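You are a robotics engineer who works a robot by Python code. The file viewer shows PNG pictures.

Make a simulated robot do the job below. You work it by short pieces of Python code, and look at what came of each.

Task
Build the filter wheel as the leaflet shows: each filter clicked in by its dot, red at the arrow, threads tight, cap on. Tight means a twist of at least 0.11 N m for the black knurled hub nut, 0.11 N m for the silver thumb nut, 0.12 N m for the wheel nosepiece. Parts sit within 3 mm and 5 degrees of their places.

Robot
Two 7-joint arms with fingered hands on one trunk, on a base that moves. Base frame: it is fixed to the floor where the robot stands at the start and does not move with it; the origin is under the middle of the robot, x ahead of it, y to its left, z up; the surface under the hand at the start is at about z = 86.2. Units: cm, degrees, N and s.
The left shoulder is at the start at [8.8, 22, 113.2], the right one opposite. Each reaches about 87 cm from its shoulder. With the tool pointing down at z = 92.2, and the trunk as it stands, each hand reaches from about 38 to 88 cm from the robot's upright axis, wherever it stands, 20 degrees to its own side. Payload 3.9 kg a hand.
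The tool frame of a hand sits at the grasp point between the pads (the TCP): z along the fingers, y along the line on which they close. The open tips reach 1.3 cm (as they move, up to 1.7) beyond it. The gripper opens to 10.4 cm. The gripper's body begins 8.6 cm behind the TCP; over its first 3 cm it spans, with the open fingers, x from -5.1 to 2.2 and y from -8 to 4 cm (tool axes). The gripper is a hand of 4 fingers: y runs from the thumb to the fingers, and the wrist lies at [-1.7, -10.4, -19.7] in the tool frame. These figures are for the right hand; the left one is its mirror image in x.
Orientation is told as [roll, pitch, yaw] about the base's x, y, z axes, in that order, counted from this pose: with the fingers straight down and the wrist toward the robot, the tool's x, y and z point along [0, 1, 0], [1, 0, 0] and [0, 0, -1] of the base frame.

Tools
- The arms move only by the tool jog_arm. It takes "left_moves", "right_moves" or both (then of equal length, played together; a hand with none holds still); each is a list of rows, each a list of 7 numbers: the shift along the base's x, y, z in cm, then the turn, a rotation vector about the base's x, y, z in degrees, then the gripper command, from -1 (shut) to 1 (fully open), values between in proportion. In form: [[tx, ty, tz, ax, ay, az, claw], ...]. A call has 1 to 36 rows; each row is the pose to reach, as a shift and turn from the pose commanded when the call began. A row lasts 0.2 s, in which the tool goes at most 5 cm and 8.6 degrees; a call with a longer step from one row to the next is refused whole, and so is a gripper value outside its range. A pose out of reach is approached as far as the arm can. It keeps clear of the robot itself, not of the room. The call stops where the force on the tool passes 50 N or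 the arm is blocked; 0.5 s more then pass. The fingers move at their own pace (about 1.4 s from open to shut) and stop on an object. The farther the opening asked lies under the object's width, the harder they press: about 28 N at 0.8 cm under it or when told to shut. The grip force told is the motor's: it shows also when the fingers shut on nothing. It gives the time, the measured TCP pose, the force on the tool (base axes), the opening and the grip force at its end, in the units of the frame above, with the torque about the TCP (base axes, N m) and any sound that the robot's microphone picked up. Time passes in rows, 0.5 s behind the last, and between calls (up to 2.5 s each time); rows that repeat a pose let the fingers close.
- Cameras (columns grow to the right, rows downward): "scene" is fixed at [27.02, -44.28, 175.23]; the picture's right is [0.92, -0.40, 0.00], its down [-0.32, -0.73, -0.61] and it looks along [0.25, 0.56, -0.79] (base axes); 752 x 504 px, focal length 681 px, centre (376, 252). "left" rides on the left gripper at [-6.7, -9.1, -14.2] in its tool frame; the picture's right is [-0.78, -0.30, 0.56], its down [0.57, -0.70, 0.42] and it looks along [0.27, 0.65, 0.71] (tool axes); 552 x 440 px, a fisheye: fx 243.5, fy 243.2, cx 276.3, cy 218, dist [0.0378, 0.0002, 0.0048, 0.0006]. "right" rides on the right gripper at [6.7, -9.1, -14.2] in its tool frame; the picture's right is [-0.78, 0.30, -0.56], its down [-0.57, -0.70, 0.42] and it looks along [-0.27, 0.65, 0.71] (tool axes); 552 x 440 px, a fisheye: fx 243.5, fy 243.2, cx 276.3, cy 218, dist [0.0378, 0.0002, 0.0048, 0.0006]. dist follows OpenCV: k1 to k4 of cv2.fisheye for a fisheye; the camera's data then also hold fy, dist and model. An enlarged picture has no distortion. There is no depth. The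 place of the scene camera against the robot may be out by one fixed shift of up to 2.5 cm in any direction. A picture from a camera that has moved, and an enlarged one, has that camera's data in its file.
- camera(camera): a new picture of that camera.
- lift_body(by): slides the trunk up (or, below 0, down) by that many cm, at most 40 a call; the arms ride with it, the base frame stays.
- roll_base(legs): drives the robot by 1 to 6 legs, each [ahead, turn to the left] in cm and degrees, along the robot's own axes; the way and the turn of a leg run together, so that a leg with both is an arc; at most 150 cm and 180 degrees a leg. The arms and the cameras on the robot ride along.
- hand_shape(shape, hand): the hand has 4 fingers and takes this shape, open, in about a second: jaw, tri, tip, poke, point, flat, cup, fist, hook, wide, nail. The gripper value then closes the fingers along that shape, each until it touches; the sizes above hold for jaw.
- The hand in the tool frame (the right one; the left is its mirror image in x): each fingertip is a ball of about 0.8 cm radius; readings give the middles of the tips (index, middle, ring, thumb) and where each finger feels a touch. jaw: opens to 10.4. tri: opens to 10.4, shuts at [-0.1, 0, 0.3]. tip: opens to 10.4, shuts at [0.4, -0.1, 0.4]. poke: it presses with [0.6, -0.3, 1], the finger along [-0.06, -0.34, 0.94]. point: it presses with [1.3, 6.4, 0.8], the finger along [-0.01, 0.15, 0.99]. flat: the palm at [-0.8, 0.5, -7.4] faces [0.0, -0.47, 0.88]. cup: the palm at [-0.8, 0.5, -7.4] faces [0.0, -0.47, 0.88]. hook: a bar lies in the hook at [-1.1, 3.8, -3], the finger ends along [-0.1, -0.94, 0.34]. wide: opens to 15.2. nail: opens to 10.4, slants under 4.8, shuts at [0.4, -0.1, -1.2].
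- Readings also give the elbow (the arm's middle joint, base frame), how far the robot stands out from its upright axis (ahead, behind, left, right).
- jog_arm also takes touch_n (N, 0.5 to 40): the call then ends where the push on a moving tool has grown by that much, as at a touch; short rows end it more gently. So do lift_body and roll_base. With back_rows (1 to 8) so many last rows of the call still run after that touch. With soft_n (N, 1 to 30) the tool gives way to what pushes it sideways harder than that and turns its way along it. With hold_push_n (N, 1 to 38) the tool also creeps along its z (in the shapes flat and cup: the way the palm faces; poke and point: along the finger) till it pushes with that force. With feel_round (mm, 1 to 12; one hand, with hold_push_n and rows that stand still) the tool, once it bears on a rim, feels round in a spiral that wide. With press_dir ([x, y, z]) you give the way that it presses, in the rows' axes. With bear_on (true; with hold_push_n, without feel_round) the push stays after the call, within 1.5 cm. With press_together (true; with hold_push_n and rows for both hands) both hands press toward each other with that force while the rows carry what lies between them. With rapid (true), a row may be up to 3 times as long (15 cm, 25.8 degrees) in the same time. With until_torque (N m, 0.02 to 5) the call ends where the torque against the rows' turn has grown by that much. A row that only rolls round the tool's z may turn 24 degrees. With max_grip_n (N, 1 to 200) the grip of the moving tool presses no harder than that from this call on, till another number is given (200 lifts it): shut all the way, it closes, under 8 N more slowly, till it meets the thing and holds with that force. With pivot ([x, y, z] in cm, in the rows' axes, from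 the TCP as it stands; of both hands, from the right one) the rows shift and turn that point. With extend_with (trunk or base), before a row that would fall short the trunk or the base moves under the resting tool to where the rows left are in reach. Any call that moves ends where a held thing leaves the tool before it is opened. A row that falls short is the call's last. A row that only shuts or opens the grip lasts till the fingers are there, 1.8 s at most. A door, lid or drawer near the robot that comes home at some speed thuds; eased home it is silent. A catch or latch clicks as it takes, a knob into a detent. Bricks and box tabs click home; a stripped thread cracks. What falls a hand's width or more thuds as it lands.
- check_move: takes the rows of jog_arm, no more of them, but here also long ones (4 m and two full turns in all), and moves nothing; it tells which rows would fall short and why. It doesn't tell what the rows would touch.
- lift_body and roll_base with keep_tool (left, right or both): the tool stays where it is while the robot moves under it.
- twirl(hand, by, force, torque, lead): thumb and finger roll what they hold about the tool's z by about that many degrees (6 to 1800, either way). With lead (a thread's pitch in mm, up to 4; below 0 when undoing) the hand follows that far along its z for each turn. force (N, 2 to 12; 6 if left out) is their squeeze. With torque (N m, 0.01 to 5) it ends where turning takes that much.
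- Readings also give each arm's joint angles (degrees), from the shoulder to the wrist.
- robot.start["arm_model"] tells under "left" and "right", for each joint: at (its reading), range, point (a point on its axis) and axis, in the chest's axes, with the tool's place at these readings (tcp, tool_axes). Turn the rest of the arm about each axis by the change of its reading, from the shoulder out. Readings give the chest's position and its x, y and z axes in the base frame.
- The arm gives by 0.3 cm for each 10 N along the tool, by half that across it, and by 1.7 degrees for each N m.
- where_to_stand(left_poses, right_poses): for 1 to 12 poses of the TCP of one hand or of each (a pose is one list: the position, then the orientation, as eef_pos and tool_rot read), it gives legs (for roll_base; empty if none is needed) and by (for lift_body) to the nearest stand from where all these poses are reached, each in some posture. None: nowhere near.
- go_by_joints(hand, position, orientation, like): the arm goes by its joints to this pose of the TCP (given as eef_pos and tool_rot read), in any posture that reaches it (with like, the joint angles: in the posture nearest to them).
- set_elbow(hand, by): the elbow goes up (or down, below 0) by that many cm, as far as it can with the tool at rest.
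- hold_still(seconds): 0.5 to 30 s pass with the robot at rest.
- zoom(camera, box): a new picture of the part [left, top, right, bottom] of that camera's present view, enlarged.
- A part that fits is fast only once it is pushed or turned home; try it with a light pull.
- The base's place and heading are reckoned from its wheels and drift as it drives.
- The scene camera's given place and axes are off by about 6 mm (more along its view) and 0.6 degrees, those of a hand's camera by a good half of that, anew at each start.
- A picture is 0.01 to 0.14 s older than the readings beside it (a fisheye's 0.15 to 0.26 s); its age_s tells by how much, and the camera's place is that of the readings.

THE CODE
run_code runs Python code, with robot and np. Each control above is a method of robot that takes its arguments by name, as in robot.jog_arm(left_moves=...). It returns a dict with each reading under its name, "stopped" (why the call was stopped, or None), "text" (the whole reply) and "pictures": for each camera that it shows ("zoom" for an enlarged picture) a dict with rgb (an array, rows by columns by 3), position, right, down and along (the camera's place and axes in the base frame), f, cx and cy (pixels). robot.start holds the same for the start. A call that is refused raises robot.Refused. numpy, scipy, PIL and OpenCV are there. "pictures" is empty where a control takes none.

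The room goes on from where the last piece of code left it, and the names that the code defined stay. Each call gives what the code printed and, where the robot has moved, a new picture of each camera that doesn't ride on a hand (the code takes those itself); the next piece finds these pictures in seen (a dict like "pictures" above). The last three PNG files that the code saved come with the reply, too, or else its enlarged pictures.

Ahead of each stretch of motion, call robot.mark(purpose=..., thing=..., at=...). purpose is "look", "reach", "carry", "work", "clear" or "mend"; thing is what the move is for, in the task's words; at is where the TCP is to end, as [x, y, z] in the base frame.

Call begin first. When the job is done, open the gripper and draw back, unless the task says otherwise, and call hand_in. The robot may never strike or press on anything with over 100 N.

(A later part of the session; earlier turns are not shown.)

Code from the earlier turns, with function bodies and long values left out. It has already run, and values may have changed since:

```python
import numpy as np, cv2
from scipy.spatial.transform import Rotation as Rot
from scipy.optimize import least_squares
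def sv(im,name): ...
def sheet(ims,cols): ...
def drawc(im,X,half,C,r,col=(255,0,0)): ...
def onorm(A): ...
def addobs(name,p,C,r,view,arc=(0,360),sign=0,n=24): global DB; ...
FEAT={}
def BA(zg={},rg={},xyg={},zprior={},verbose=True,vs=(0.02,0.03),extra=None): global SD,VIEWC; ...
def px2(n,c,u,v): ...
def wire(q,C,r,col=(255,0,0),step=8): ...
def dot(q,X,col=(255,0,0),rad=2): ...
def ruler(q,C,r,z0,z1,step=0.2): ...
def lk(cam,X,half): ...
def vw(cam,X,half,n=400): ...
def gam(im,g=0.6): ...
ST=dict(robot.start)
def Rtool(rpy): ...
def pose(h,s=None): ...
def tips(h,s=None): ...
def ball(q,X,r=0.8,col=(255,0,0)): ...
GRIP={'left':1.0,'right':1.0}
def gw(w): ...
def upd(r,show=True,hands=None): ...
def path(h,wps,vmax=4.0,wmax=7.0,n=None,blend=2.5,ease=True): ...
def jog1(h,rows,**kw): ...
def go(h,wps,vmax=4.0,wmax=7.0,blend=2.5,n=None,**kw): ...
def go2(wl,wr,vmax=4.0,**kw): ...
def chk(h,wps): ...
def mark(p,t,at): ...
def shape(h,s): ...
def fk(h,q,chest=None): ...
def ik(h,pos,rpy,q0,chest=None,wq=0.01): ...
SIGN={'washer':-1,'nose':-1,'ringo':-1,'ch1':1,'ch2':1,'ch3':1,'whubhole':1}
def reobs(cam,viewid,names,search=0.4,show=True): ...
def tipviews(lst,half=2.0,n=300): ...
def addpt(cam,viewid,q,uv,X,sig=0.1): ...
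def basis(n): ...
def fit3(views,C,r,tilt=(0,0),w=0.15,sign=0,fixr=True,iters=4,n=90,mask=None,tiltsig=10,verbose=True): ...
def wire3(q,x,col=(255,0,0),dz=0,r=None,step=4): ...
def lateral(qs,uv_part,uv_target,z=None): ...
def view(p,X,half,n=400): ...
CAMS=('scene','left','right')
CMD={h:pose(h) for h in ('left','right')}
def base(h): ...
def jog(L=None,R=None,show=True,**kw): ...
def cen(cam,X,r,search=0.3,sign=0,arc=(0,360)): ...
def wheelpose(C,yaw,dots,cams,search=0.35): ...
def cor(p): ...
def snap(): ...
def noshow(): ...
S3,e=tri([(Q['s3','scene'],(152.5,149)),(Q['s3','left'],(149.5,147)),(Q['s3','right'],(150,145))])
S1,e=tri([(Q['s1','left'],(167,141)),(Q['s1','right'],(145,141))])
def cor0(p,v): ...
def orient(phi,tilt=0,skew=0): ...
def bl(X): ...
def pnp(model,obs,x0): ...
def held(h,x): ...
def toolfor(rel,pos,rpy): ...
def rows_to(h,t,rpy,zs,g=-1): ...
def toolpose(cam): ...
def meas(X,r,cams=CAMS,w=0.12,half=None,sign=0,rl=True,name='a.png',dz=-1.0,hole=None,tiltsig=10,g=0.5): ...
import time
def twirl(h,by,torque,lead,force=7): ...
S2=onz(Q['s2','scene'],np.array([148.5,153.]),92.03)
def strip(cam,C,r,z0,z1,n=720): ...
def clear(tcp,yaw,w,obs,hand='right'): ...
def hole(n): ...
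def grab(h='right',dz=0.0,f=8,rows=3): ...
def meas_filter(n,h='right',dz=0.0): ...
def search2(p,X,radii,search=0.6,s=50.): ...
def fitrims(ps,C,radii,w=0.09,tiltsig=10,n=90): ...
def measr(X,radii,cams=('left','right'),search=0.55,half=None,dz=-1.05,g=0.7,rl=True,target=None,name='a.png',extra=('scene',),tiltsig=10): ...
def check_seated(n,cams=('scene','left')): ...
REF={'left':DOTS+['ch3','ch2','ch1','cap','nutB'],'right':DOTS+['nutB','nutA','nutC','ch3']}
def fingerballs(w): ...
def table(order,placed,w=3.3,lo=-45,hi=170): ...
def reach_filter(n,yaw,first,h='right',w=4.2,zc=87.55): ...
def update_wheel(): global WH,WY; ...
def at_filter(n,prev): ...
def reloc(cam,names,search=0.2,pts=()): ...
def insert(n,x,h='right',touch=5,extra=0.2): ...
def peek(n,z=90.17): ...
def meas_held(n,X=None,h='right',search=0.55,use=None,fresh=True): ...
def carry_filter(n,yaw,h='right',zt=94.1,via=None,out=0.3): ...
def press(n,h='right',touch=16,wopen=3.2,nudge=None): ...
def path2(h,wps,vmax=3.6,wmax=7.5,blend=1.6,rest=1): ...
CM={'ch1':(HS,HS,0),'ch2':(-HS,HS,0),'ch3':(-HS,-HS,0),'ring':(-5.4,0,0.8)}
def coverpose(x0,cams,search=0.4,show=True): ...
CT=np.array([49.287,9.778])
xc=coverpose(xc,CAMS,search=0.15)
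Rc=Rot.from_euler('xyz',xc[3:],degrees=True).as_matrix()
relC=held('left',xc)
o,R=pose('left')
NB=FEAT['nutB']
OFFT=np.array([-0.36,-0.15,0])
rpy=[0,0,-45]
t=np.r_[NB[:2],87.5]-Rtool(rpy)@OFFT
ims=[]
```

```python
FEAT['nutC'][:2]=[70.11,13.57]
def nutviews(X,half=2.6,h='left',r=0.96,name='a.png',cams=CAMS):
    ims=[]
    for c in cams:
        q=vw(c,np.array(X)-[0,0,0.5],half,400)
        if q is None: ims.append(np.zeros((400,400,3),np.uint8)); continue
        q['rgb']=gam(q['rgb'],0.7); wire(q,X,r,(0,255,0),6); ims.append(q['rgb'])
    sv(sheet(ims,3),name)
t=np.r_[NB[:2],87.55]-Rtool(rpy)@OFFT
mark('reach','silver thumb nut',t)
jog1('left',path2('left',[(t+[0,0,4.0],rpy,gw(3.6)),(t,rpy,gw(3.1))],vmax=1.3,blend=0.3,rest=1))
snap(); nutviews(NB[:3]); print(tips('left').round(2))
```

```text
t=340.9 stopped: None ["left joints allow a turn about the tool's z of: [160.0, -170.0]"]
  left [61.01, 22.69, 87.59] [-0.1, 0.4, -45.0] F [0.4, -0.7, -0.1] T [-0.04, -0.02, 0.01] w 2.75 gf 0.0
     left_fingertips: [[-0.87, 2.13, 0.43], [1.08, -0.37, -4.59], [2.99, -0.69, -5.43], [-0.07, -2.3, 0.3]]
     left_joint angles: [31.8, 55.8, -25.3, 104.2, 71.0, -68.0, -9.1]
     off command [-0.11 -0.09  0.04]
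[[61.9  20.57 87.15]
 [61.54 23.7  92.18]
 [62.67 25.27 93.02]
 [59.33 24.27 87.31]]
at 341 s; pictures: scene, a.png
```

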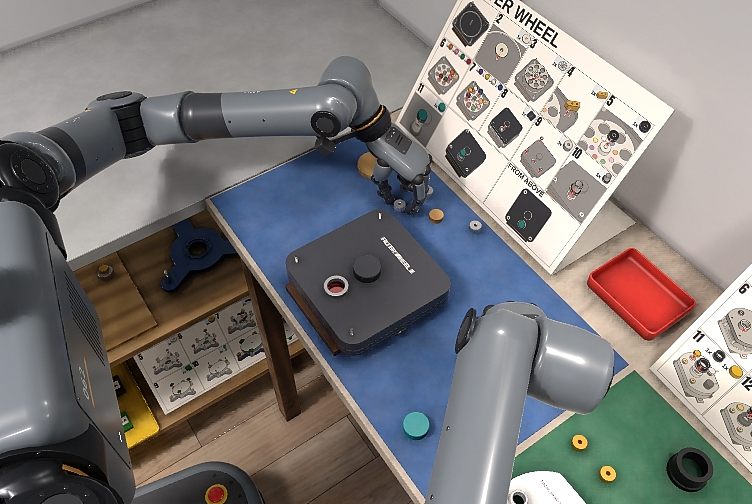

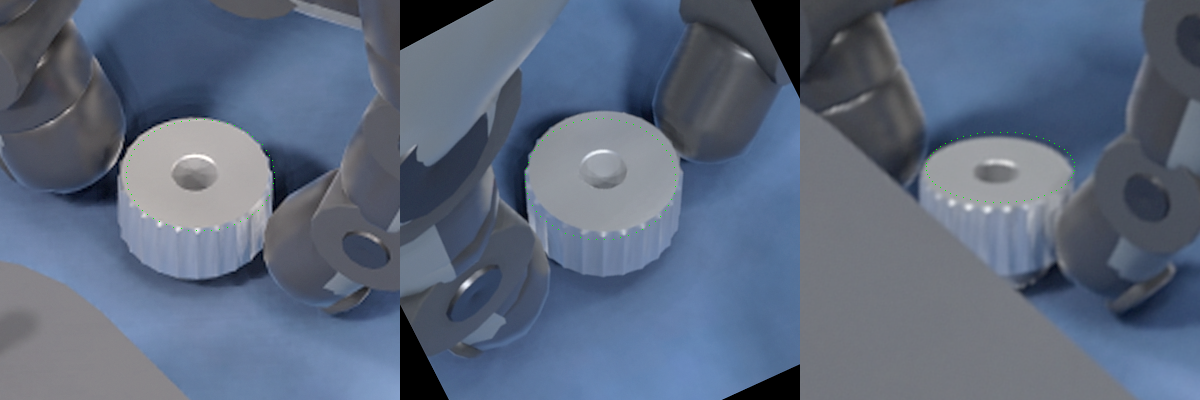

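```python
jog(L=[[0.13,0.1,-0.03,0,0,0,gw(2.8)]]+[[0.13,0.1,-0.03,0,0,0,-1]]*3,max_grip_n=8)
def carry_nut(S_,yaw,h='left'):
    o,R=pose(h); rpy=[0,0,yaw]; t=np.r_[S_[:2],92.03+0.45+1.41+0.12]-Rtool(rpy)@OFFT
    mark('carry','silver thumb nut',t-[0,0,1.4])
    dxy=t[:2]-o[:2]; L=np.linalg.norm(dxy); e=dxy/L
    wps=[(o+[0,0,4.5],),(np.r_[o[:2]+e*min(2.0,L/3),95.2],),(np.r_[t[:2]-e*0.5,95.2],rpy),(t,rpy)]
    jog1(h,path2(h,wps,vmax=3.0,blend=1.0,rest=1))
carry_nut(S1,-45)
def hoverviews(S_,z=93.0,half=2.2):
    snap(); ims=[]; QS=[]
    for c in CAMS:
        q=vw(c,np.r_[S_[:2],z-0.4],half,500); QS.append(q)
        ims.append(gam(q['rgb'],0.75) if q else np.zeros((500,500,3),np.uint8))
    sv(sheet(ims,3),'a.png'); return QS
QS=hoverviews(S1)
```

```text
t=342.7 stopped: None ["left joints allow a turn about the tool's z of: [160.0, -170.0]"]
  left [61.2, 22.89, 87.55] [-0.1, 0.4, -45.0] F [0.2, 0.4, 0.6] T [-0.02, 0.03, 0.02] w 1.39 gf 7.5
     left_mean force: [-0.26, -0.29, 0.39]
     left_fingertips: [[-0.82, 1.38, 0.36], [1.05, -0.26, -5.25], [3.03, -0.72, -6.1], [0.1, -1.6, 0.34]]
     left_touch: [[-0.7, 0.98, 0.49], -, -, [-0.1, -1.08, 0.29]]
     left_joint angles: [31.9, 55.7, -25.3, 103.8, 71.2, -68.0, -9.4]
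     off command [-0.05  0.01  0.03]
t=344.8 stopped: None ["left joints allow a turn about the tool's z of: [180.0, -150.0]"]
  left [55.64, 18.81, 94.07] [-0.1, 0.2, -44.9] F [-0.1, 0.4, 0.7] T [-0.01, -0.02, -0.06] w 1.39 gf 8.3
     left_fingertips: [[-0.82, 1.38, 0.36], [1.16, -0.18, -5.77], [3.04, -0.4, -6.39], [0.04, -1.64, 0.24]]
     left_touch: [[-0.64, 0.85, 0.41], -, -, [-0.28, -1.01, 0.34]]
     left_joint angles: [30.2, 60.2, -20.7, 120.1, 71.7, -73.8, 3.6]
     off command [-0.1  -0.01  0.09]
at 345 s; pictures: scene, a.png
```

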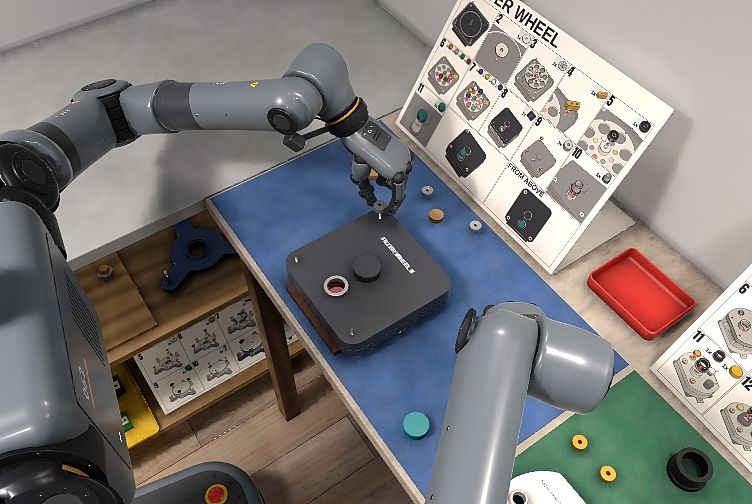

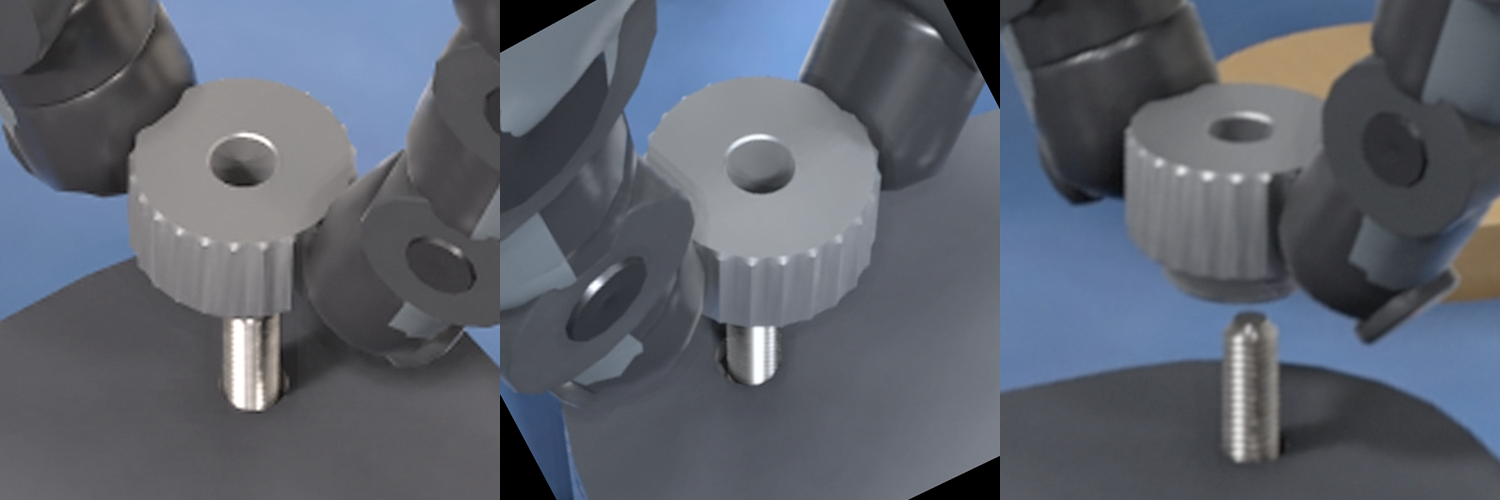

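```python
d,res=lateral(QS,[243,260,241],[252,253,250]); print(d,res)
def set_nut(d,h='left',depth=1.9,touch=2.5,what='silver thumb nut'):
    o,R=pose(h); mark('carry',what,o+[-d[0],-d[1],-depth+0.4])
    return jog1(h,[[-d[0],-d[1],-z,0,0,0,-1] for z in np.r_[0.05,0.25,np.arange(0.42,depth+0.01,0.16)]],touch_n=touch)
r=set_nut(d)
def nutheight(S_,z,r=0.955,cams=CAMS):
    snap(); X=np.r_[S_[:2],z]; ims=[]; zs=[]
    for c in cams:
        p=lk(c,X,2.2)
        if p is None: continue
        C,a,b=search2(p,X,(r,0.3),0.5); d=C-p['position']; k=((X-p['position'])[:2]@d[:2])/(d[:2]@d[:2]); P=p['position']+k*d
        print(c,'top z %.2f'%P[2],'side %.2f'%np.linalg.norm((P-X)[:2]),'score %.2f/%.2f'%(a,b))
        q=view(p,X-[0,0,0.6],2.0,400); q['rgb']=gam(q['rgb'],0.75); wire(q,C,r,(255,0,0),6); ims.append(q['rgb'])
    sv(sheet(ims,3),'a.png')
nutheight(S1,pose('left')[0][2]-0.1)
```

```text
[-0.09848113 -0.04354994] [ 0.00743654 -0.00149407 -0.00721489]
t=347.8 stopped: stopped in row 12 (left hand): the force on the tool changed by as much as was asked; the commanded pose now lies on the row's line, as far along as the tool got ["left joints allow a turn about the tool's z of: [180.0, -150.0]", "stopped in row 12 (left hand): the force on the tool changed by as much as was asked; the commanded pose now lies on the row's line, as far along as the tool got"]
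  left [55.72, 18.76, 92.51] [-0.1, 0.1, -44.9] F [-0.3, 0.2, 0.8] T [-0.02, -0.01, 0.02] w 1.36 gf 8.2
     left_fingertips: [[-0.82, 1.38, 0.36], [1.16, -0.18, -5.77], [3.04, -0.4, -6.39], [0.19, -1.56, 0.35]]
     left_touch: [[-0.72, 0.98, 0.38], -, -, [-0.23, -1.02, 0.3]]
     left_joint angles: [29.0, 59.7, -21.7, 119.6, 70.3, -72.3, 2.9]
scene top z 92.40 side 0.02 score 2.13/0.36
left top z 92.85 side 0.04 score 2.14/0.46
right top z 92.31 side 0.19 score 1.80/0.42
at 348 s; pictures: scene, a.png
```

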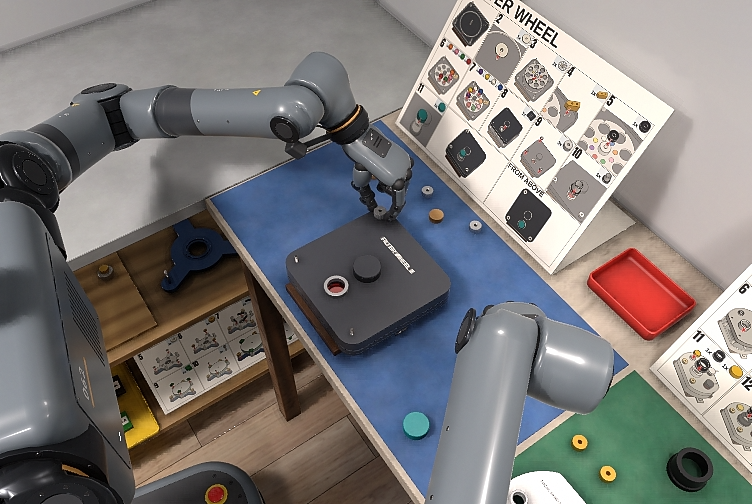

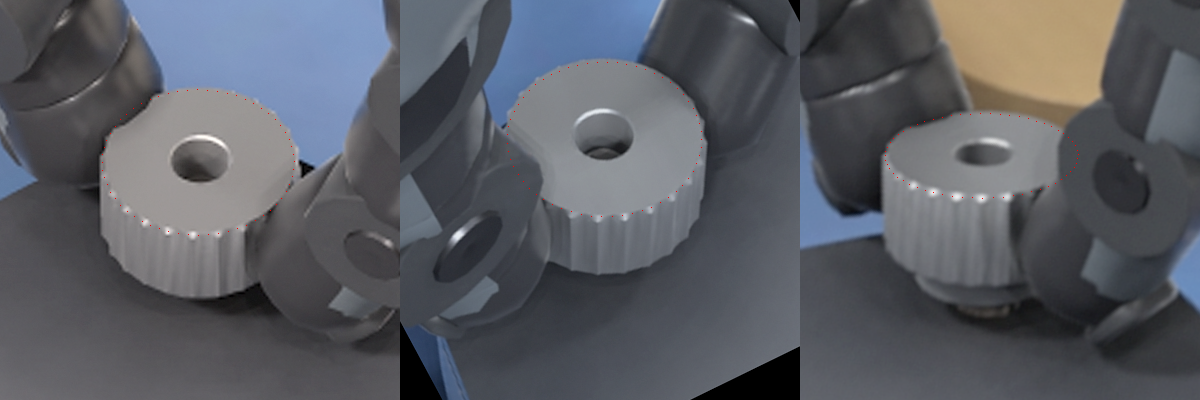

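```python
def twirl(h,by,lead,force=7,**kw):
    t0=time.time(); r=robot.twirl(hand=h,by=by,force=force,lead=lead,**kw); upd(r,hands=[h]); CMD[h]=pose(h); GRIP[h]=gw(r[h+'_gripper_width']); print('wall',round(time.time()-t0)); return r
mark('work','silver thumb nut',pose('left')[0]-[0,0,0.27])
r=twirl('left',1440,0.8)
nutheight(S1,92.2)
```

```text
t=412.4 stopped: None ['fingers rolled: 1060.0', 'strokes: 7']
  left [55.27, 18.74, 92.4] [2.0, 0.3, 155.0] F [0.2, -0.3, -1.1] T [0.01, 0.02, 0.02] w 2.05 gf 0.1
     left_mean force: [1.56, 1.06, -0.13]
     left_fingertips: [[-0.79, 1.34, 0.33], [1.1, -0.43, -5.67], [2.94, -0.62, -6.39], [-0.05, -1.95, 0.32]]
     left_joint angles: [87.3, 47.0, -81.9, 79.4, 115.1, -115.8, -153.4]
wall 68
scene top z 92.15 side 0.02 score 1.49/0.42
left top z 92.59 side 0.23 score 2.06/0.58
right top z 92.13 side 0.15 score 2.02/0.41
at 412 s; pictures: scene, a.png
```

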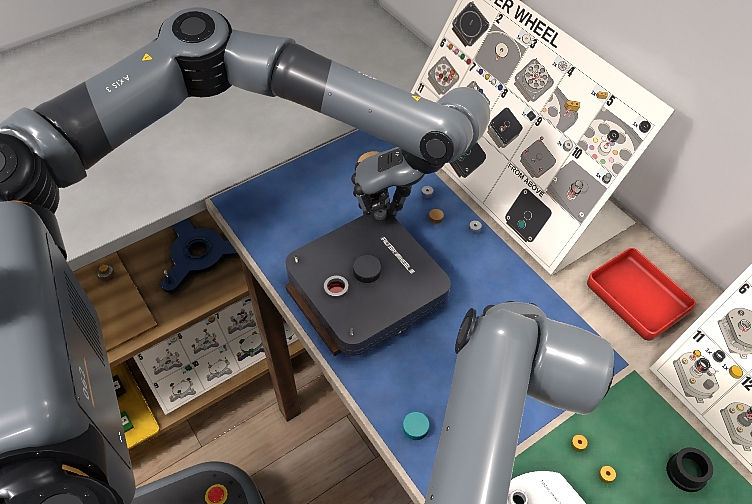

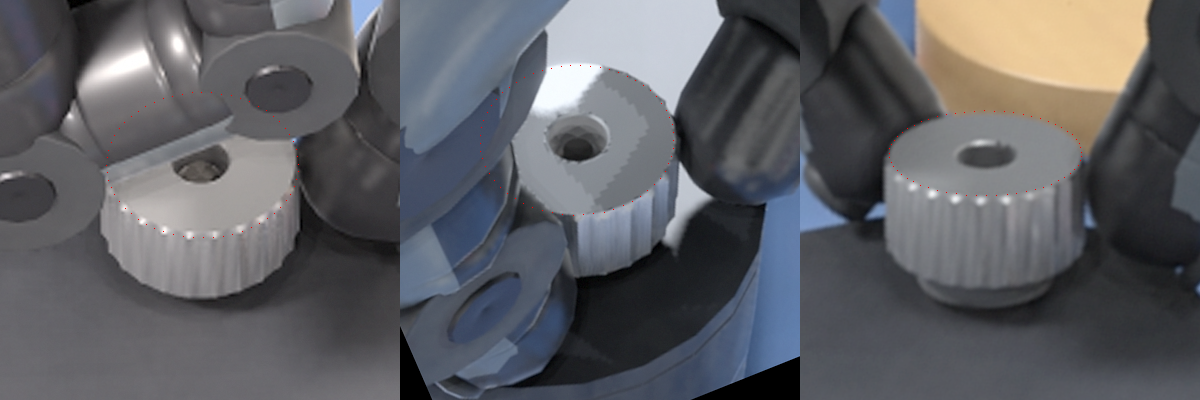

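```python
o,R=pose('left')
mark('clear','silver thumb nut',[55.3,18.7,95.2])
jog(L=[[0,0,0,0,0,0,gw(3.6)]],show=False)
# unwind counter-clockwise from yaw -205 to -30 while rising
N=12; s=np.linspace(0,1,N+1)[1:]; s=s*s*(3-2*s)*0.35+s*0.65
rows=[[0,0,0.9,0,0,0,gw(3.6)],[0,0,2.2,0,0,6,gw(4)]]
tilt=Rot.from_matrix(Rtool([0,0,155])@R.T)
for k in s:
    ang=6+169*k; rows.append([0,0,2.8,0,0,ang,gw(4+3*k)])
print(robot.check_move(left_moves=rows)['text'])
rows[2][5]=12; rows.insert(2,[0,0,2.8,0,0,8,gw(4)])
mark('reach','silver thumb nut',[55.3,18.7,92.3])
jog(L=rows)
shape('left','tri')
nutheight(S1,92.15)
```

```text
every row is in reach
left fingertips at the last pose, as now bent (base frame): [[57.0, 16.9, 94.8], [55.5, 19.8, 99.9], [56.2, 21.6, 100.7], [53.1, 20.1, 94.9]]
t=416.9 stopped: None ["left joints allow a turn about the tool's z of: [200.0, -140.0]"]
  left [55.21, 18.88, 95.3] [1.6, 0.4, -29.9] F [-0.4, 0.5, 0.3] T [0.0, -0.02, 0.0] w 6.81 gf 0.0
     left_fingertips: [[-1.07, 4.13, 0.39], [1.03, -0.37, -4.6], [3.01, -0.76, -5.37], [0.06, -4.27, 0.32]]
     left_joint angles: [108.8, 87.9, -115.9, 128.5, 73.3, -34.9, 40.8]
     off command [-0.06  0.14  0.1 ]
t=417.8 stopped: None []
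  left [55.22, 18.88, 95.27] [1.6, 0.4, -30.1] F [-0.3, -0.1, 0.3] T [-0.04, 0.01, -0.04] w 10.14 gf 0.1
     left_fingertips: [[-1.22, 5.53, 0.37], [1.06, 5.65, 0.45], [3.01, -0.76, -5.37], [0.0, -5.92, 0.17]]
     left_joint angles: [108.7, 87.9, -115.8, 128.5, 73.4, -34.9, 40.6]
scene top z 92.19 side 0.01 score 2.30/0.33
left top z 92.45 side 0.02 score 2.51/0.39
right top z 92.12 side 0.14 score 2.06/0.26
at 418 s; pictures: scene, a.png
```

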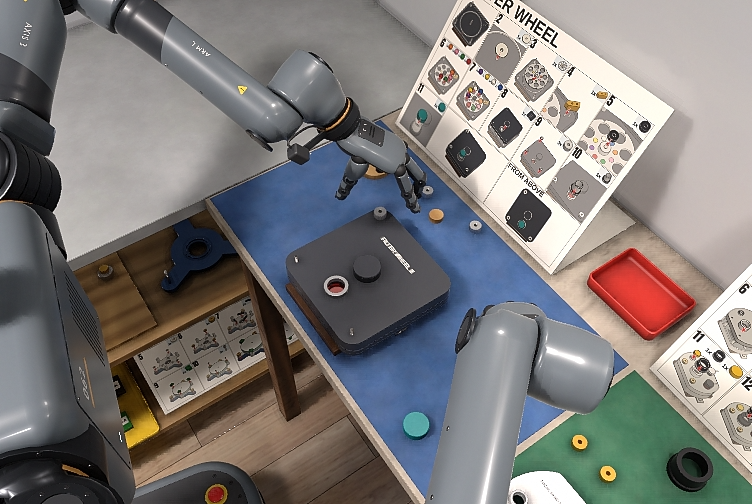

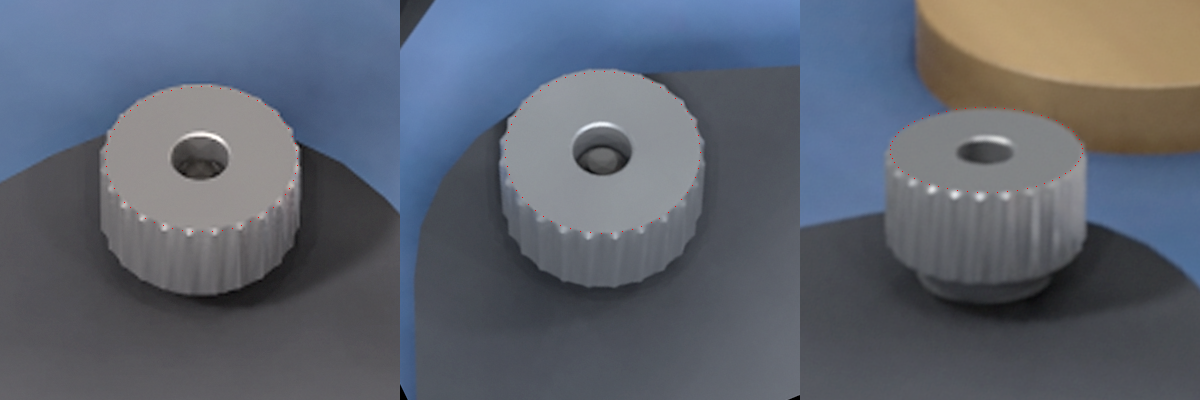

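```python
CMD['left']=pose('left'); OFF3=np.array([0.02,-0.18,0])
rpy=[0,0,-25]; t=np.r_[S1[:2],92.25]-Rtool(rpy)@OFF3
mark('reach','silver thumb nut',t)
jog1('left',path2('left',[(t+[0,0,1.6],rpy,gw(3.4)),(t,rpy,gw(2.9))],vmax=0.7,blend=0.2,rest=1))
snap(); nutviews(np.r_[S1[:2],92.19],half=3); print(tips('left').round(2))
```

```text
t=420.1 stopped: None ["left joints allow a turn about the tool's z of: [10.0, -170.0]"]
  left [55.64, 18.53, 92.11] [0.3, 0.1, -24.7] F [0.6, 0.4, 2.0] T [-0.01, 0.03, -0.03] w 3.01 gf 0.0
     left_fingertips: [[-0.85, 2.19, 0.49], [1.18, 2.36, 0.37], [3.01, -0.76, -5.37], [-0.05, -2.23, 0.31]]
     left_touch: [-, -, -, [-0.39, -2.67, 1.28]]
     left_joint angles: [105.5, 85.3, -118.3, 127.8, 61.7, -33.0, 54.7]
     off command [ 0.15 -0.05 -0.14]
[[57.27 16.85 91.61]
 [58.28 18.62 91.74]
 [56.2  21.55 97.5 ]
 [53.59 19.42 91.8 ]]
at 420 s; pictures: scene, a.png
```

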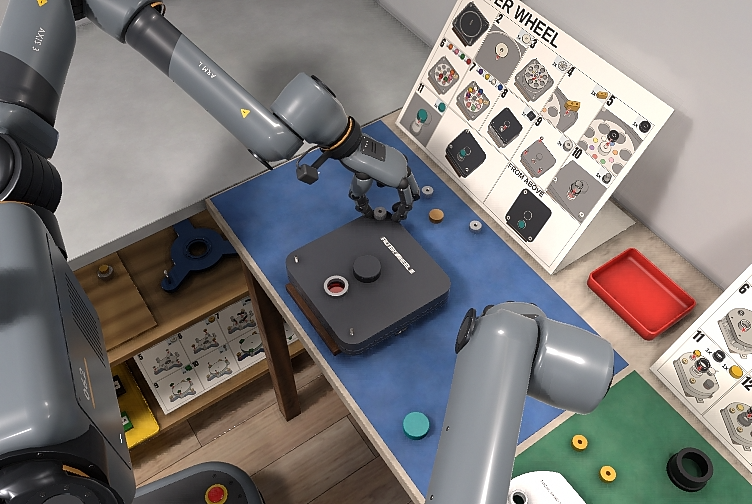

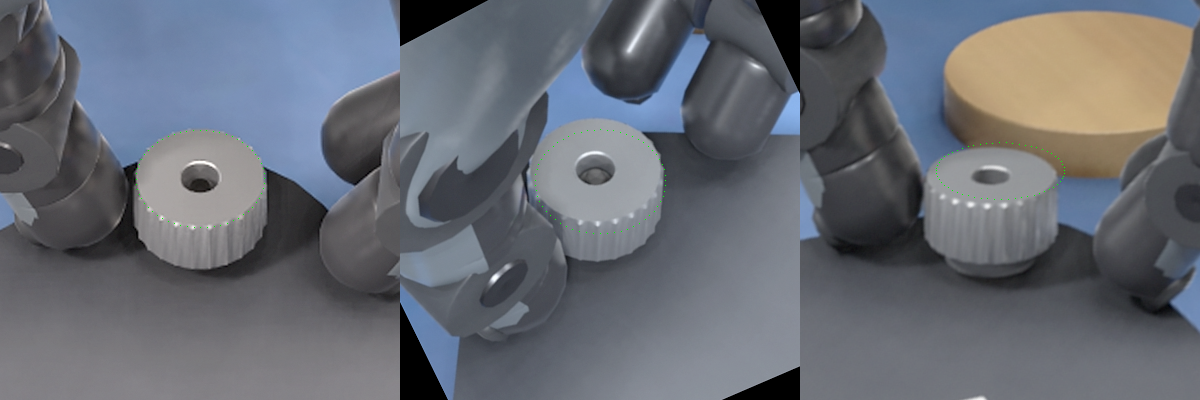

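```python
d=[-0.25,0.11,0.14]
jog(L=[d+[0,0,0,gw(2.7)]]+[d+[0,0,0,-1]]*4,max_grip_n=27)
def contact_centre(h,r):
    T=ST[h+'_touch'] if h+'_touch' in ST else None
    line=[l for l in ST['text'].split('\n') if l.startswith(h+'_touch')]
    if not line: return None
    P=[p for p in eval(line[0].split(':',1)[1].replace('-,','None,').replace(', -]',', None]')) if p is not None]
    P=np.array(P)[:,:2]
    s=least_squares(lambda c:np.r_[np.hypot(*(P-c).T)-r,0.05*(c-np.array([0,-0.15]))],[0,-0.15]); return s.x,len(P)
print(contact_centre('left',0.96))
snap(); nutviews(np.r_[S1[:2],92.19],half=3)
```

```text
t=421.5 stopped: None ["left joints allow a turn about the tool's z of: [10.0, -130.0]"]
  left [55.07, 18.89, 92.27] [0.2, 0.2, -24.6] F [-4.4, 2.1, 0.8] T [-0.03, 0.01, -0.01] w 1.58 gf 27.3
     left_mean force: [-4.45, 1.67, -0.02]
     left_fingertips: [[-0.85, 1.6, 0.29], [1.11, 1.13, 0.07], [2.95, -0.61, -6.39], [0.2, -1.39, 0.03]]
     left_touch: [[-0.57, 1.11, 0.37], [0.63, 0.85, 0.15], -, [-0.01, -0.73, 0.08]]
     left_joint angles: [105.5, 86.3, -118.5, 128.7, 61.6, -33.3, 54.6]
     off command [-0.17  0.2  -0.12]
(array([-0.12178295,  0.24203044]), 3)
at 422 s; pictures: scene, a.png
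```

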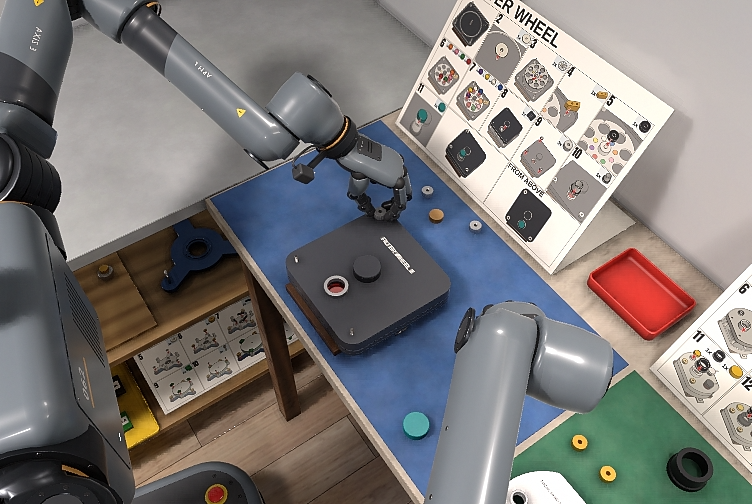

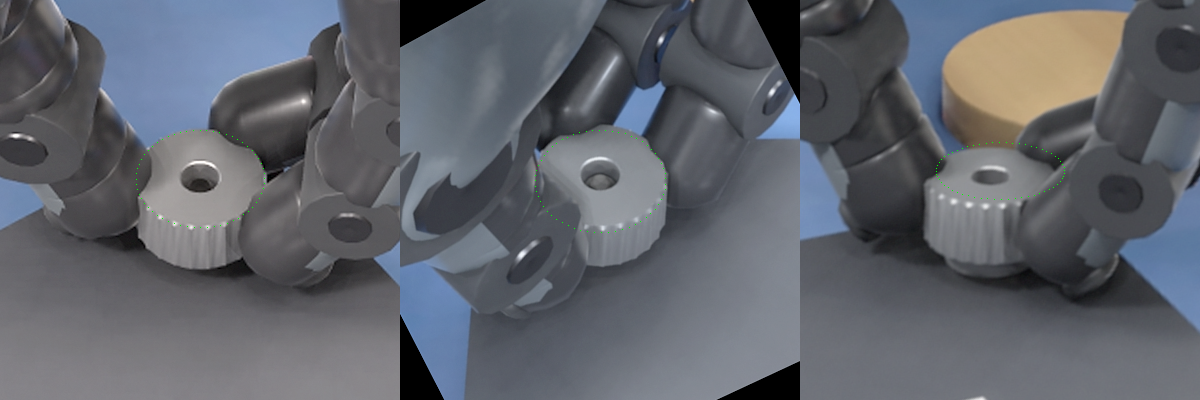

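```python
def turn(h,deg,step,torque,cen,pitch,shift=(0,0,0),**kw):
    o,R=pose(h); piv=R@np.r_[cen,0.3]; n=int(np.ceil(deg/step)); a=np.arange(1,n+1)*deg/n
    rows=[[shift[0]*min(1,(i+1)/3),shift[1]*min(1,(i+1)/3),shift[2]-pitch*x/360,0,0,-x,-1] for i,x in enumerate(a)]
    k=dict(pivot=piv.round(3).tolist()); k.update(kw)
    if torque: k['until_torque']=torque
    r=jog1(h,rows,**k); print('   centre',contact_centre(h,0.96)); return r
mark('work','silver thumb nut',pose('left')[0])
r=turn('left',108,3.0,0.13,(-0.1,0.18),0.08,shift=(-0.1,0.05,0))
snap(); nutviews(np.r_[S1[:2],92.19],half=3)
```

```text
t=429.0 stopped: None ["left joints allow a turn about the tool's z of: [90.0, -80.0]"]
  left [55.69, 18.54, 92.32] [0.2, -0.2, -132.7] F [-0.2, 0.4, 0.7] T [-0.05, 0.02, -0.01] w 1.46 gf 26.8
     left_fingertips: [[-0.85, 1.6, 0.29], [1.11, 1.14, 0.27], [2.92, -0.44, -6.37], [-0.01, -1.16, 0.12]]
     left_touch: [[-0.63, 1.21, 0.25], [0.62, 0.85, 0.19], -, [-0.05, -0.7, 0.2]]
     left_joint angles: [89.4, 59.9, -87.7, 79.3, 140.1, -87.2, -100.8]
   centre (array([-0.18880735,  0.30286527]), 3)
at 429 s; pictures: scene, a.png
```

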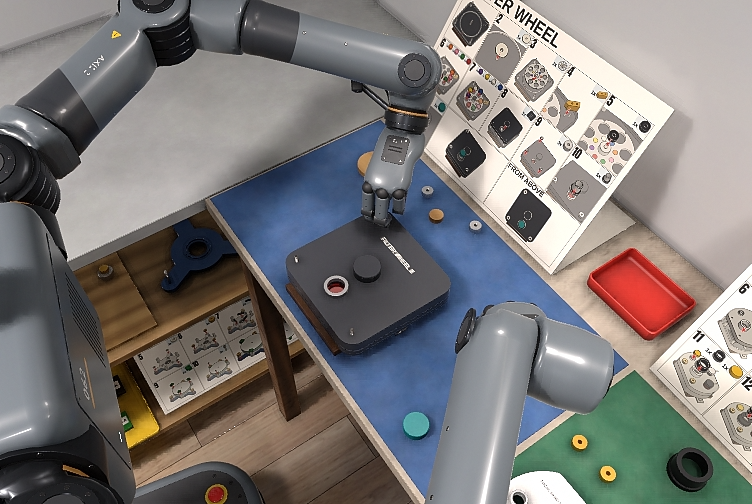

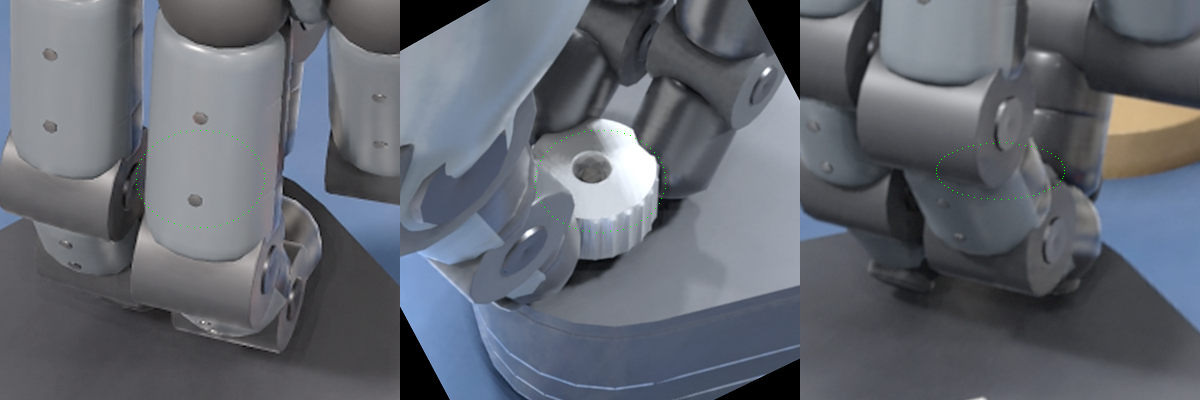

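```python
r=turn('left',56,3.5,0.13,(-0.15,0.27),0.08)
```

```text
t=432.5 stopped: None ["left joints allow a turn about the tool's z of: [40.0, -140.0]"]
  left [55.52, 18.35, 92.21] [0.2, -0.2, 171.0] F [0.9, -2.2, 0.4] T [-0.02, 0.03, 0.03] w 1.4 gf 26.7
     left_fingertips: [[-0.85, 1.6, 0.29], [1.11, 1.14, 0.27], [2.92, -0.44, -6.37], [0.0, -1.29, 0.23]]
     left_touch: [[-0.61, 1.18, 0.24], [0.7, 0.77, 0.28], -, [0.07, -0.68, 0.2]]
     left_joint angles: [91.2, 46.3, -87.4, 74.2, 124.7, -111.2, -142.0]
   centre (array([-0.14646929,  0.29542948]), 3)
at 433 s; pictures: scene
```

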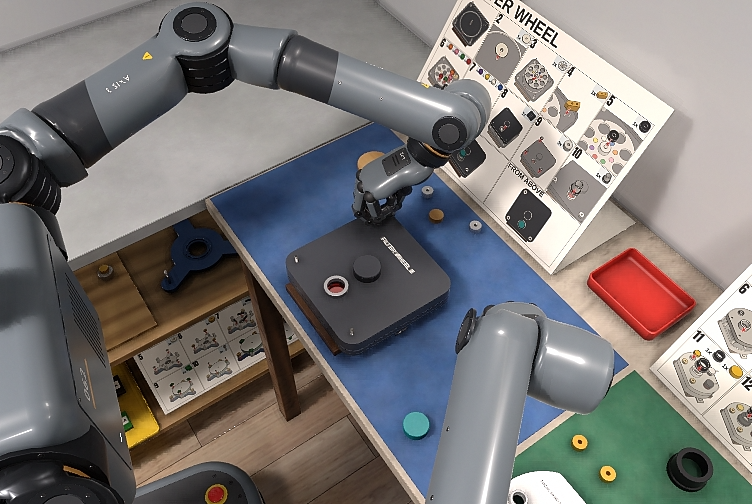

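```python
def rewind(h,deg,cen,wopen=3.9,step=16,dz=0.0,newcen=None,grip=27):
    o,R=pose(h); c=R@np.r_[cen,0]; n=int(np.ceil(deg/step))+1; s=np.linspace(0,1,n+1)[1:]; s=0.7*s+0.3*s*s*(3-2*s)
    c2=R@np.r_[cen if newcen is None else newcen,0]
    rows=[[0,0,0,0,0,0,gw(wopen)]]
    end=c-Rot.from_euler('z',deg,degrees=True).apply(c2)
    for k in s:
        sh=c-Rot.from_euler('z',deg*k,degrees=True).apply(c+(c2-c)*k); rows.append([sh[0],sh[1],dz*k,0,0,deg*k,gw(wopen)])
    last=rows[-1]; rows+=[last[:6]+[gw(wopen-0.7)]]+[last[:6]+[-1]]*3
    try: return jog1(h,rows,max_grip_n=grip)
    except robot.Refused as ex:
        print('refused',str(ex)[:200]); return None
mark('work','silver thumb nut',pose('left')[0])
r=rewind('left',140,(-0.15,0.28),newcen=(-0.1,0.15),dz=0.0)
print(contact_centre('left',0.96))
```

```text
t=439.2 stopped: None ["left joints allow a turn about the tool's z of: [180.0, 0.0]"]
  left [55.3, 18.69, 92.34] [0.1, 0.0, -48.7] F [1.3, -1.4, 0.7] T [-0.06, -0.02, -0.03] w 1.06 gf 26.8
     left_mean force: [1.11, -0.39, 0.14]
     left_fingertips: [[-0.77, 1.32, 0.44], [1.02, 0.85, 0.26], [2.99, -0.57, -6.28], [-0.01, -1.32, 0.2]]
     left_touch: [[-0.71, 1.03, 0.37], [0.7, 0.58, 0.29], -, [-0.01, -0.87, 0.2]]
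     left_joint angles: [107.7, 84.4, -116.2, 121.5, 101.9, -27.7, 0.3]
     off command [ 0.06 -0.03  0.13]
(array([-0.18441346,  0.1456589 ]), 3)
at 439 s; pictures: scene
```

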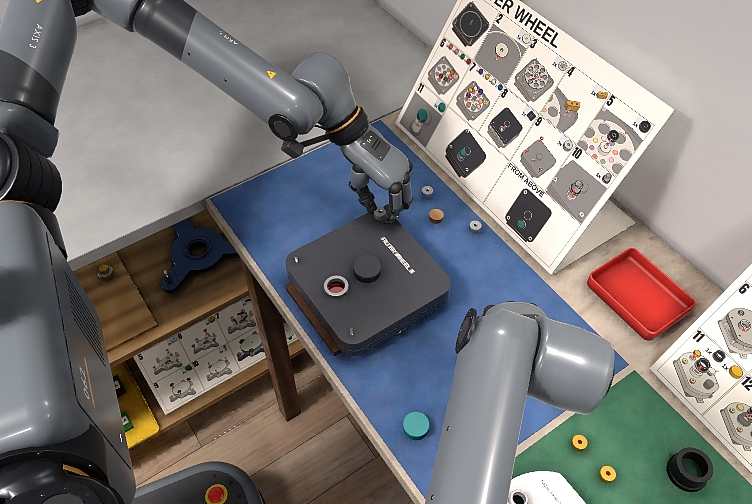

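```python
import inspect
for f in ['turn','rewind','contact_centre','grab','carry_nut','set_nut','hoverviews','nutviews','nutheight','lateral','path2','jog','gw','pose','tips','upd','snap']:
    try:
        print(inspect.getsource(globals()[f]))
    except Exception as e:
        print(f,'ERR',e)
print(pose('left'),CMD)
```

```text
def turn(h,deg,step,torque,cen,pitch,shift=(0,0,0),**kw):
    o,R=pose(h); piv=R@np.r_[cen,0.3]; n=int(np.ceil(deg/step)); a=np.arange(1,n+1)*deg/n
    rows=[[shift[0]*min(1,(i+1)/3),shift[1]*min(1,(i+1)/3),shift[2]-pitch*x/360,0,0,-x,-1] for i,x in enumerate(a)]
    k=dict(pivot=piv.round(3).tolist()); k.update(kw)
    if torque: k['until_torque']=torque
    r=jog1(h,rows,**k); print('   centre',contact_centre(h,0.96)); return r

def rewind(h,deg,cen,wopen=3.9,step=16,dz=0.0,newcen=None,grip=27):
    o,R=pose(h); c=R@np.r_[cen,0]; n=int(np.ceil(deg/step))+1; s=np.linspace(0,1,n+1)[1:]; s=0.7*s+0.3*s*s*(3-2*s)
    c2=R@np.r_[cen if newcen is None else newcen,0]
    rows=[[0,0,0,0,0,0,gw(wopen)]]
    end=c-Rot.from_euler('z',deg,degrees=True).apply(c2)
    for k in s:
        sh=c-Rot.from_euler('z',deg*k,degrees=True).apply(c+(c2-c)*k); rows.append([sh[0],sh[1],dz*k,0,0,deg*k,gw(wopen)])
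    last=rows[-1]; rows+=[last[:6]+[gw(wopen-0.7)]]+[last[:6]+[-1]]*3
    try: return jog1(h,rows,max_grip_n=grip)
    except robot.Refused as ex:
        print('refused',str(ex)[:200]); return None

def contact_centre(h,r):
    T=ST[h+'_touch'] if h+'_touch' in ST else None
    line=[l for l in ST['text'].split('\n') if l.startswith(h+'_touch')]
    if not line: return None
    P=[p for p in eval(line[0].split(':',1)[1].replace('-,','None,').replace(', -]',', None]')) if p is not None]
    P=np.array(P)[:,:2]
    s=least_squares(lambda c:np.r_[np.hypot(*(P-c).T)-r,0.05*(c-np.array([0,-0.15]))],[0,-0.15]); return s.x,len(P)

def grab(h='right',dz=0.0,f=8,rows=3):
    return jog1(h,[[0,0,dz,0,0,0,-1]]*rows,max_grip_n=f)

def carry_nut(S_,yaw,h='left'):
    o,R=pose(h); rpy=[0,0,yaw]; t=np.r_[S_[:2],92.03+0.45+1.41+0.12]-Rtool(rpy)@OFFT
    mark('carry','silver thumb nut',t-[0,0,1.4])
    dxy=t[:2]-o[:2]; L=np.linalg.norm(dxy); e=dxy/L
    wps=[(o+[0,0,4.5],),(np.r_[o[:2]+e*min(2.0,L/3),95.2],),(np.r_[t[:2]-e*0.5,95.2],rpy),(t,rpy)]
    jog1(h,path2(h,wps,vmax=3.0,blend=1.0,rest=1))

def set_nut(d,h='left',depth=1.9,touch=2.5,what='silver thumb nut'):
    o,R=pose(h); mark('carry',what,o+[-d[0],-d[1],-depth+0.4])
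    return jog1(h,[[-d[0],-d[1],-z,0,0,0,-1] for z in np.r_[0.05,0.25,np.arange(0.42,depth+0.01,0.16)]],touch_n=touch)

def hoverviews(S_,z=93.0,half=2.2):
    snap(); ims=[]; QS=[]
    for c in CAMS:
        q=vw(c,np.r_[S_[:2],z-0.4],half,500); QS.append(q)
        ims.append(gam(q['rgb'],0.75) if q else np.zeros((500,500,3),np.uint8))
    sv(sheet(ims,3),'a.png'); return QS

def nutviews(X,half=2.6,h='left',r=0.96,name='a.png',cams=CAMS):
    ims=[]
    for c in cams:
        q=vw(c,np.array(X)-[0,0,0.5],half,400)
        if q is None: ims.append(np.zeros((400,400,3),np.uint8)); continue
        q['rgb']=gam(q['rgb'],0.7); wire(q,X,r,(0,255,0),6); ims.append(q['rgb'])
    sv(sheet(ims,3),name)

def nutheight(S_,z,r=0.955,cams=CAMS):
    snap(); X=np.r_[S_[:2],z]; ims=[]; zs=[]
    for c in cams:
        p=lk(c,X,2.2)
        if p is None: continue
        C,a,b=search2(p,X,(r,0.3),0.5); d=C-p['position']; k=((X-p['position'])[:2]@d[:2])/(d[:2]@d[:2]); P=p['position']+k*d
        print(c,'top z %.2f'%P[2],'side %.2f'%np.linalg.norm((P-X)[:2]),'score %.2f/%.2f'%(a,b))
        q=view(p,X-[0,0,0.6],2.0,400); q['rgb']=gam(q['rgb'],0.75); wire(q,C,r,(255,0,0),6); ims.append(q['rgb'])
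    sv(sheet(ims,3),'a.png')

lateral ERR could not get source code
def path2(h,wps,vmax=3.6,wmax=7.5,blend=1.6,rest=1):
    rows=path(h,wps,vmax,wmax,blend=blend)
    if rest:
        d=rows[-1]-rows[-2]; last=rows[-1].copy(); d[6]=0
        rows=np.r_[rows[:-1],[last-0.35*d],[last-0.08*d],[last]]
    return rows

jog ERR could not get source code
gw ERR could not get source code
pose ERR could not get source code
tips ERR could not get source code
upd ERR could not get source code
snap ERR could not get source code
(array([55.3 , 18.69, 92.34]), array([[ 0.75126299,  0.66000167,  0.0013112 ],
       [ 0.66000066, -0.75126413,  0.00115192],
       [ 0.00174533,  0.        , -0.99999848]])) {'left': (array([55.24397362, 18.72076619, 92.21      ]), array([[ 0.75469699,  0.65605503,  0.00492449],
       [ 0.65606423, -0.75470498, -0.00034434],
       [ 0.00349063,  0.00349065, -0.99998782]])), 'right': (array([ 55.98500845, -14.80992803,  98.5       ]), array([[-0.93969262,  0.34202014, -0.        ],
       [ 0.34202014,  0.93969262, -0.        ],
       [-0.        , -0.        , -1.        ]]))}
at 439 s; pictures: none, as the robot has not moved
```

```python
mark('work','silver thumb nut',[55.3,18.7,92.3])
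r=turn('left',122,3.4,0.13,(-0.15,0.15),0.08)
print(r['text'])
```

```text
t=446.9 stopped: None ["left joints allow a turn about the tool's z of: [60.0, -120.0]"]
  left [55.36, 18.29, 92.23] [0.2, -0.1, -170.9] F [-1.6, -1.8, 0.0] T [0.01, 0.03, 0.02] w 1.13 gf 27.0
     left_fingertips: [[-0.77, 1.32, 0.44], [1.14, 0.84, 0.33], [3.04, -0.42, -6.48], [-0.05, -1.51, 0.19]]
     left_touch: [[-0.64, 0.99, 0.39], [0.74, 0.55, 0.27], -, [-0.14, -0.96, 0.15]]
     left_joint angles: [90.6, 49.0, -87.3, 72.8, 131.2, -105.8, -128.5]
   centre (array([-0.14360657,  0.08285535]), 3)
time_s: 446.9
left_eef_pos: [55.36, 18.29, 92.23]
left_tool_rot: [0.2, -0.1, -170.9]
left_ft_force: [-1.6, -1.8, 0.0]
left_torque: [0.01, 0.03, 0.02]
left_gripper_width: 1.13
left_gripper_force: 27.0
left_shape: tri
left_fingertips: [[-0.77, 1.32, 0.44], [1.14, 0.84, 0.33], [3.04, -0.42, -6.48], [-0.05, -1.51, 0.19]]
left_touch: [[-0.64, 0.99, 0.39], [0.74, 0.55, 0.27], -, [-0.14, -0.96, 0.15]]
left_joint angles: [90.6, 49.0, -87.3, 72.8, 131.2, -105.8, -128.5]
left_elbow: [35.2, 33.6, 118.96]
right_eef_pos: [56.04, -14.84, 98.62]
right_tool_rot: [-0.1, -0.1, 69.9]
right_ft_force: [0.6, 0.2, 0.0]
right_torque: [-0.01, -0.02, 0.0]
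right_gripper_width: 4.47
right_gripper_force: 0.1
right_shape: tri
right_fingertips: [[0.96, 2.92, 0.46], [-1.1, 2.97, 0.43], [-3.05, -0.65, -5.47], [-0.01, -3.17, 0.32]]
right_joint angles: [67.5, 75.7, -55.2, 111.2, 109.0, -60.3, -22.4]
right_elbow: [25.56, -45.97, 116.08]
left joints allow a turn about the tool's z of: [60.0, -120.0]
trunk travel left (down, up): [-58.3, 35.7]
robot x, y, heading: [-0.19, -0.14, 0.1]
stands out: [71.9, 23.5, 41.3, 52.5]
chest position: [-0.03, -0.0, 112.85]
chest axes: [[1.0, -0.0001, 0.0001], [0.0001, 1.0, 0.0005], [-0.0001, -0.0005, 1.0]]
at 447 s; pictures: scene
```

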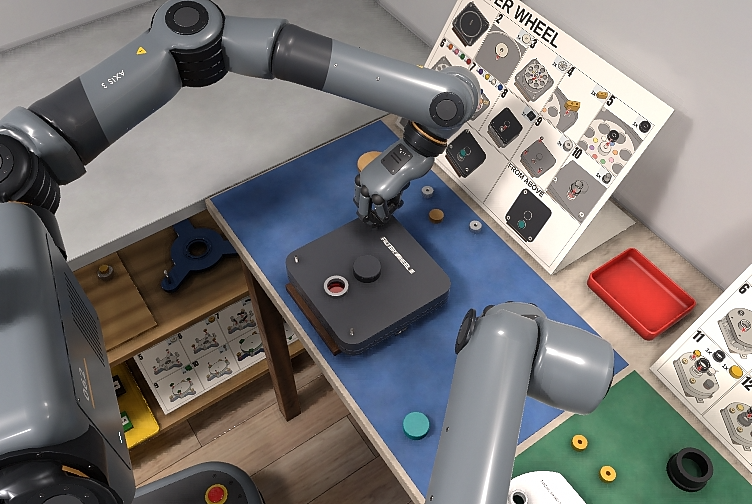

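```python
snap()
ims=[]
for c in CAMS:
    q=vw(c,np.r_[S1[:2],91.4],2.4,500)
    if q is None: ims.append(np.zeros((500,500,3),np.uint8)); continue
    q['rgb']=gam(q['rgb'],0.7); wire(q,np.r_[S1[:2],90.72],0.96,(0,255,0),6); wire(q,np.r_[S1[:2],92.13],0.96,(255,0,0),6); ims.append(q['rgb'])
sv(sheet(ims,3),'a.png')
```

```text
at 447 s; pictures: a.png
```

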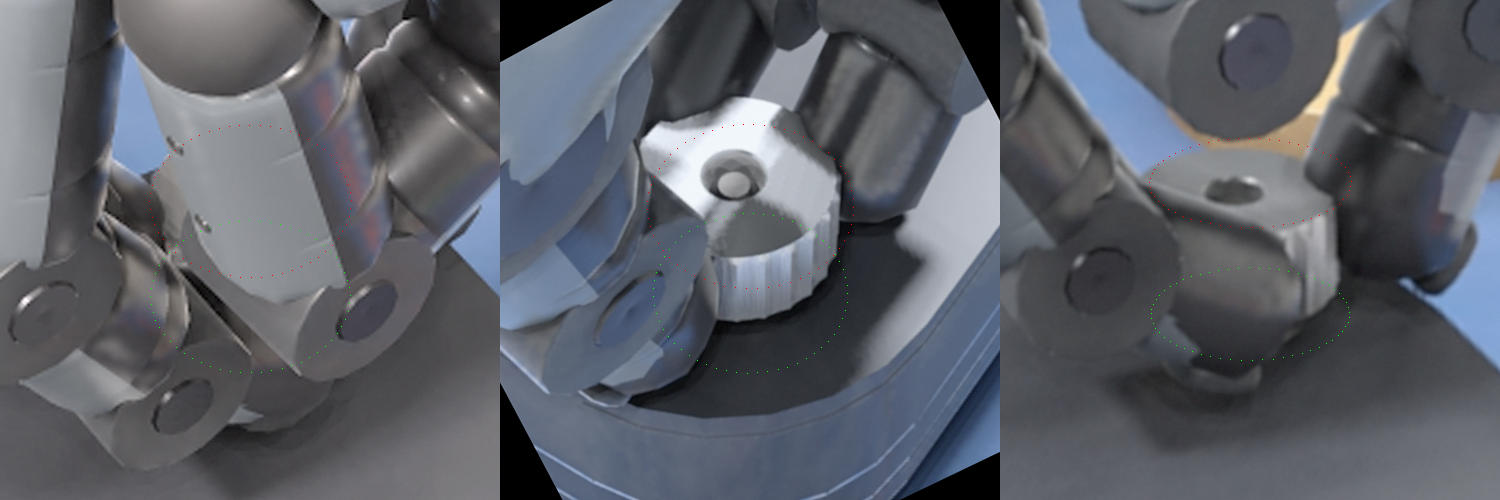

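```python
r=rewind('left',135,(-0.14,0.08),dz=0.03)
print(contact_centre('left',0.96))
```

```text
t=453.3 stopped: None ["left joints allow a turn about the tool's z of: [0.0, -180.0]"]
  left [55.38, 18.65, 92.29] [0.1, -0.1, -35.9] F [2.0, -0.3, 0.4] T [-0.1, -0.01, 0.0] w 0.75 gf 27.1
     left_mean force: [1.03, -0.47, 0.12]
     left_fingertips: [[-0.76, 1.27, 0.43], [1.08, 0.63, 0.31], [3.0, -0.7, -6.23], [-0.01, -1.59, 0.2]]
     left_touch: [[-0.6, 0.91, 0.48], [0.78, 0.35, 0.34], -, [0.04, -1.06, 0.18]]
     left_joint angles: [109.2, 85.3, -121.2, 125.9, 76.9, -27.0, 32.7]
     off command [0.1  0.07 0.03]
(array([-0.13150229, -0.02589744]), 3)
at 453 s; pictures: scene
```

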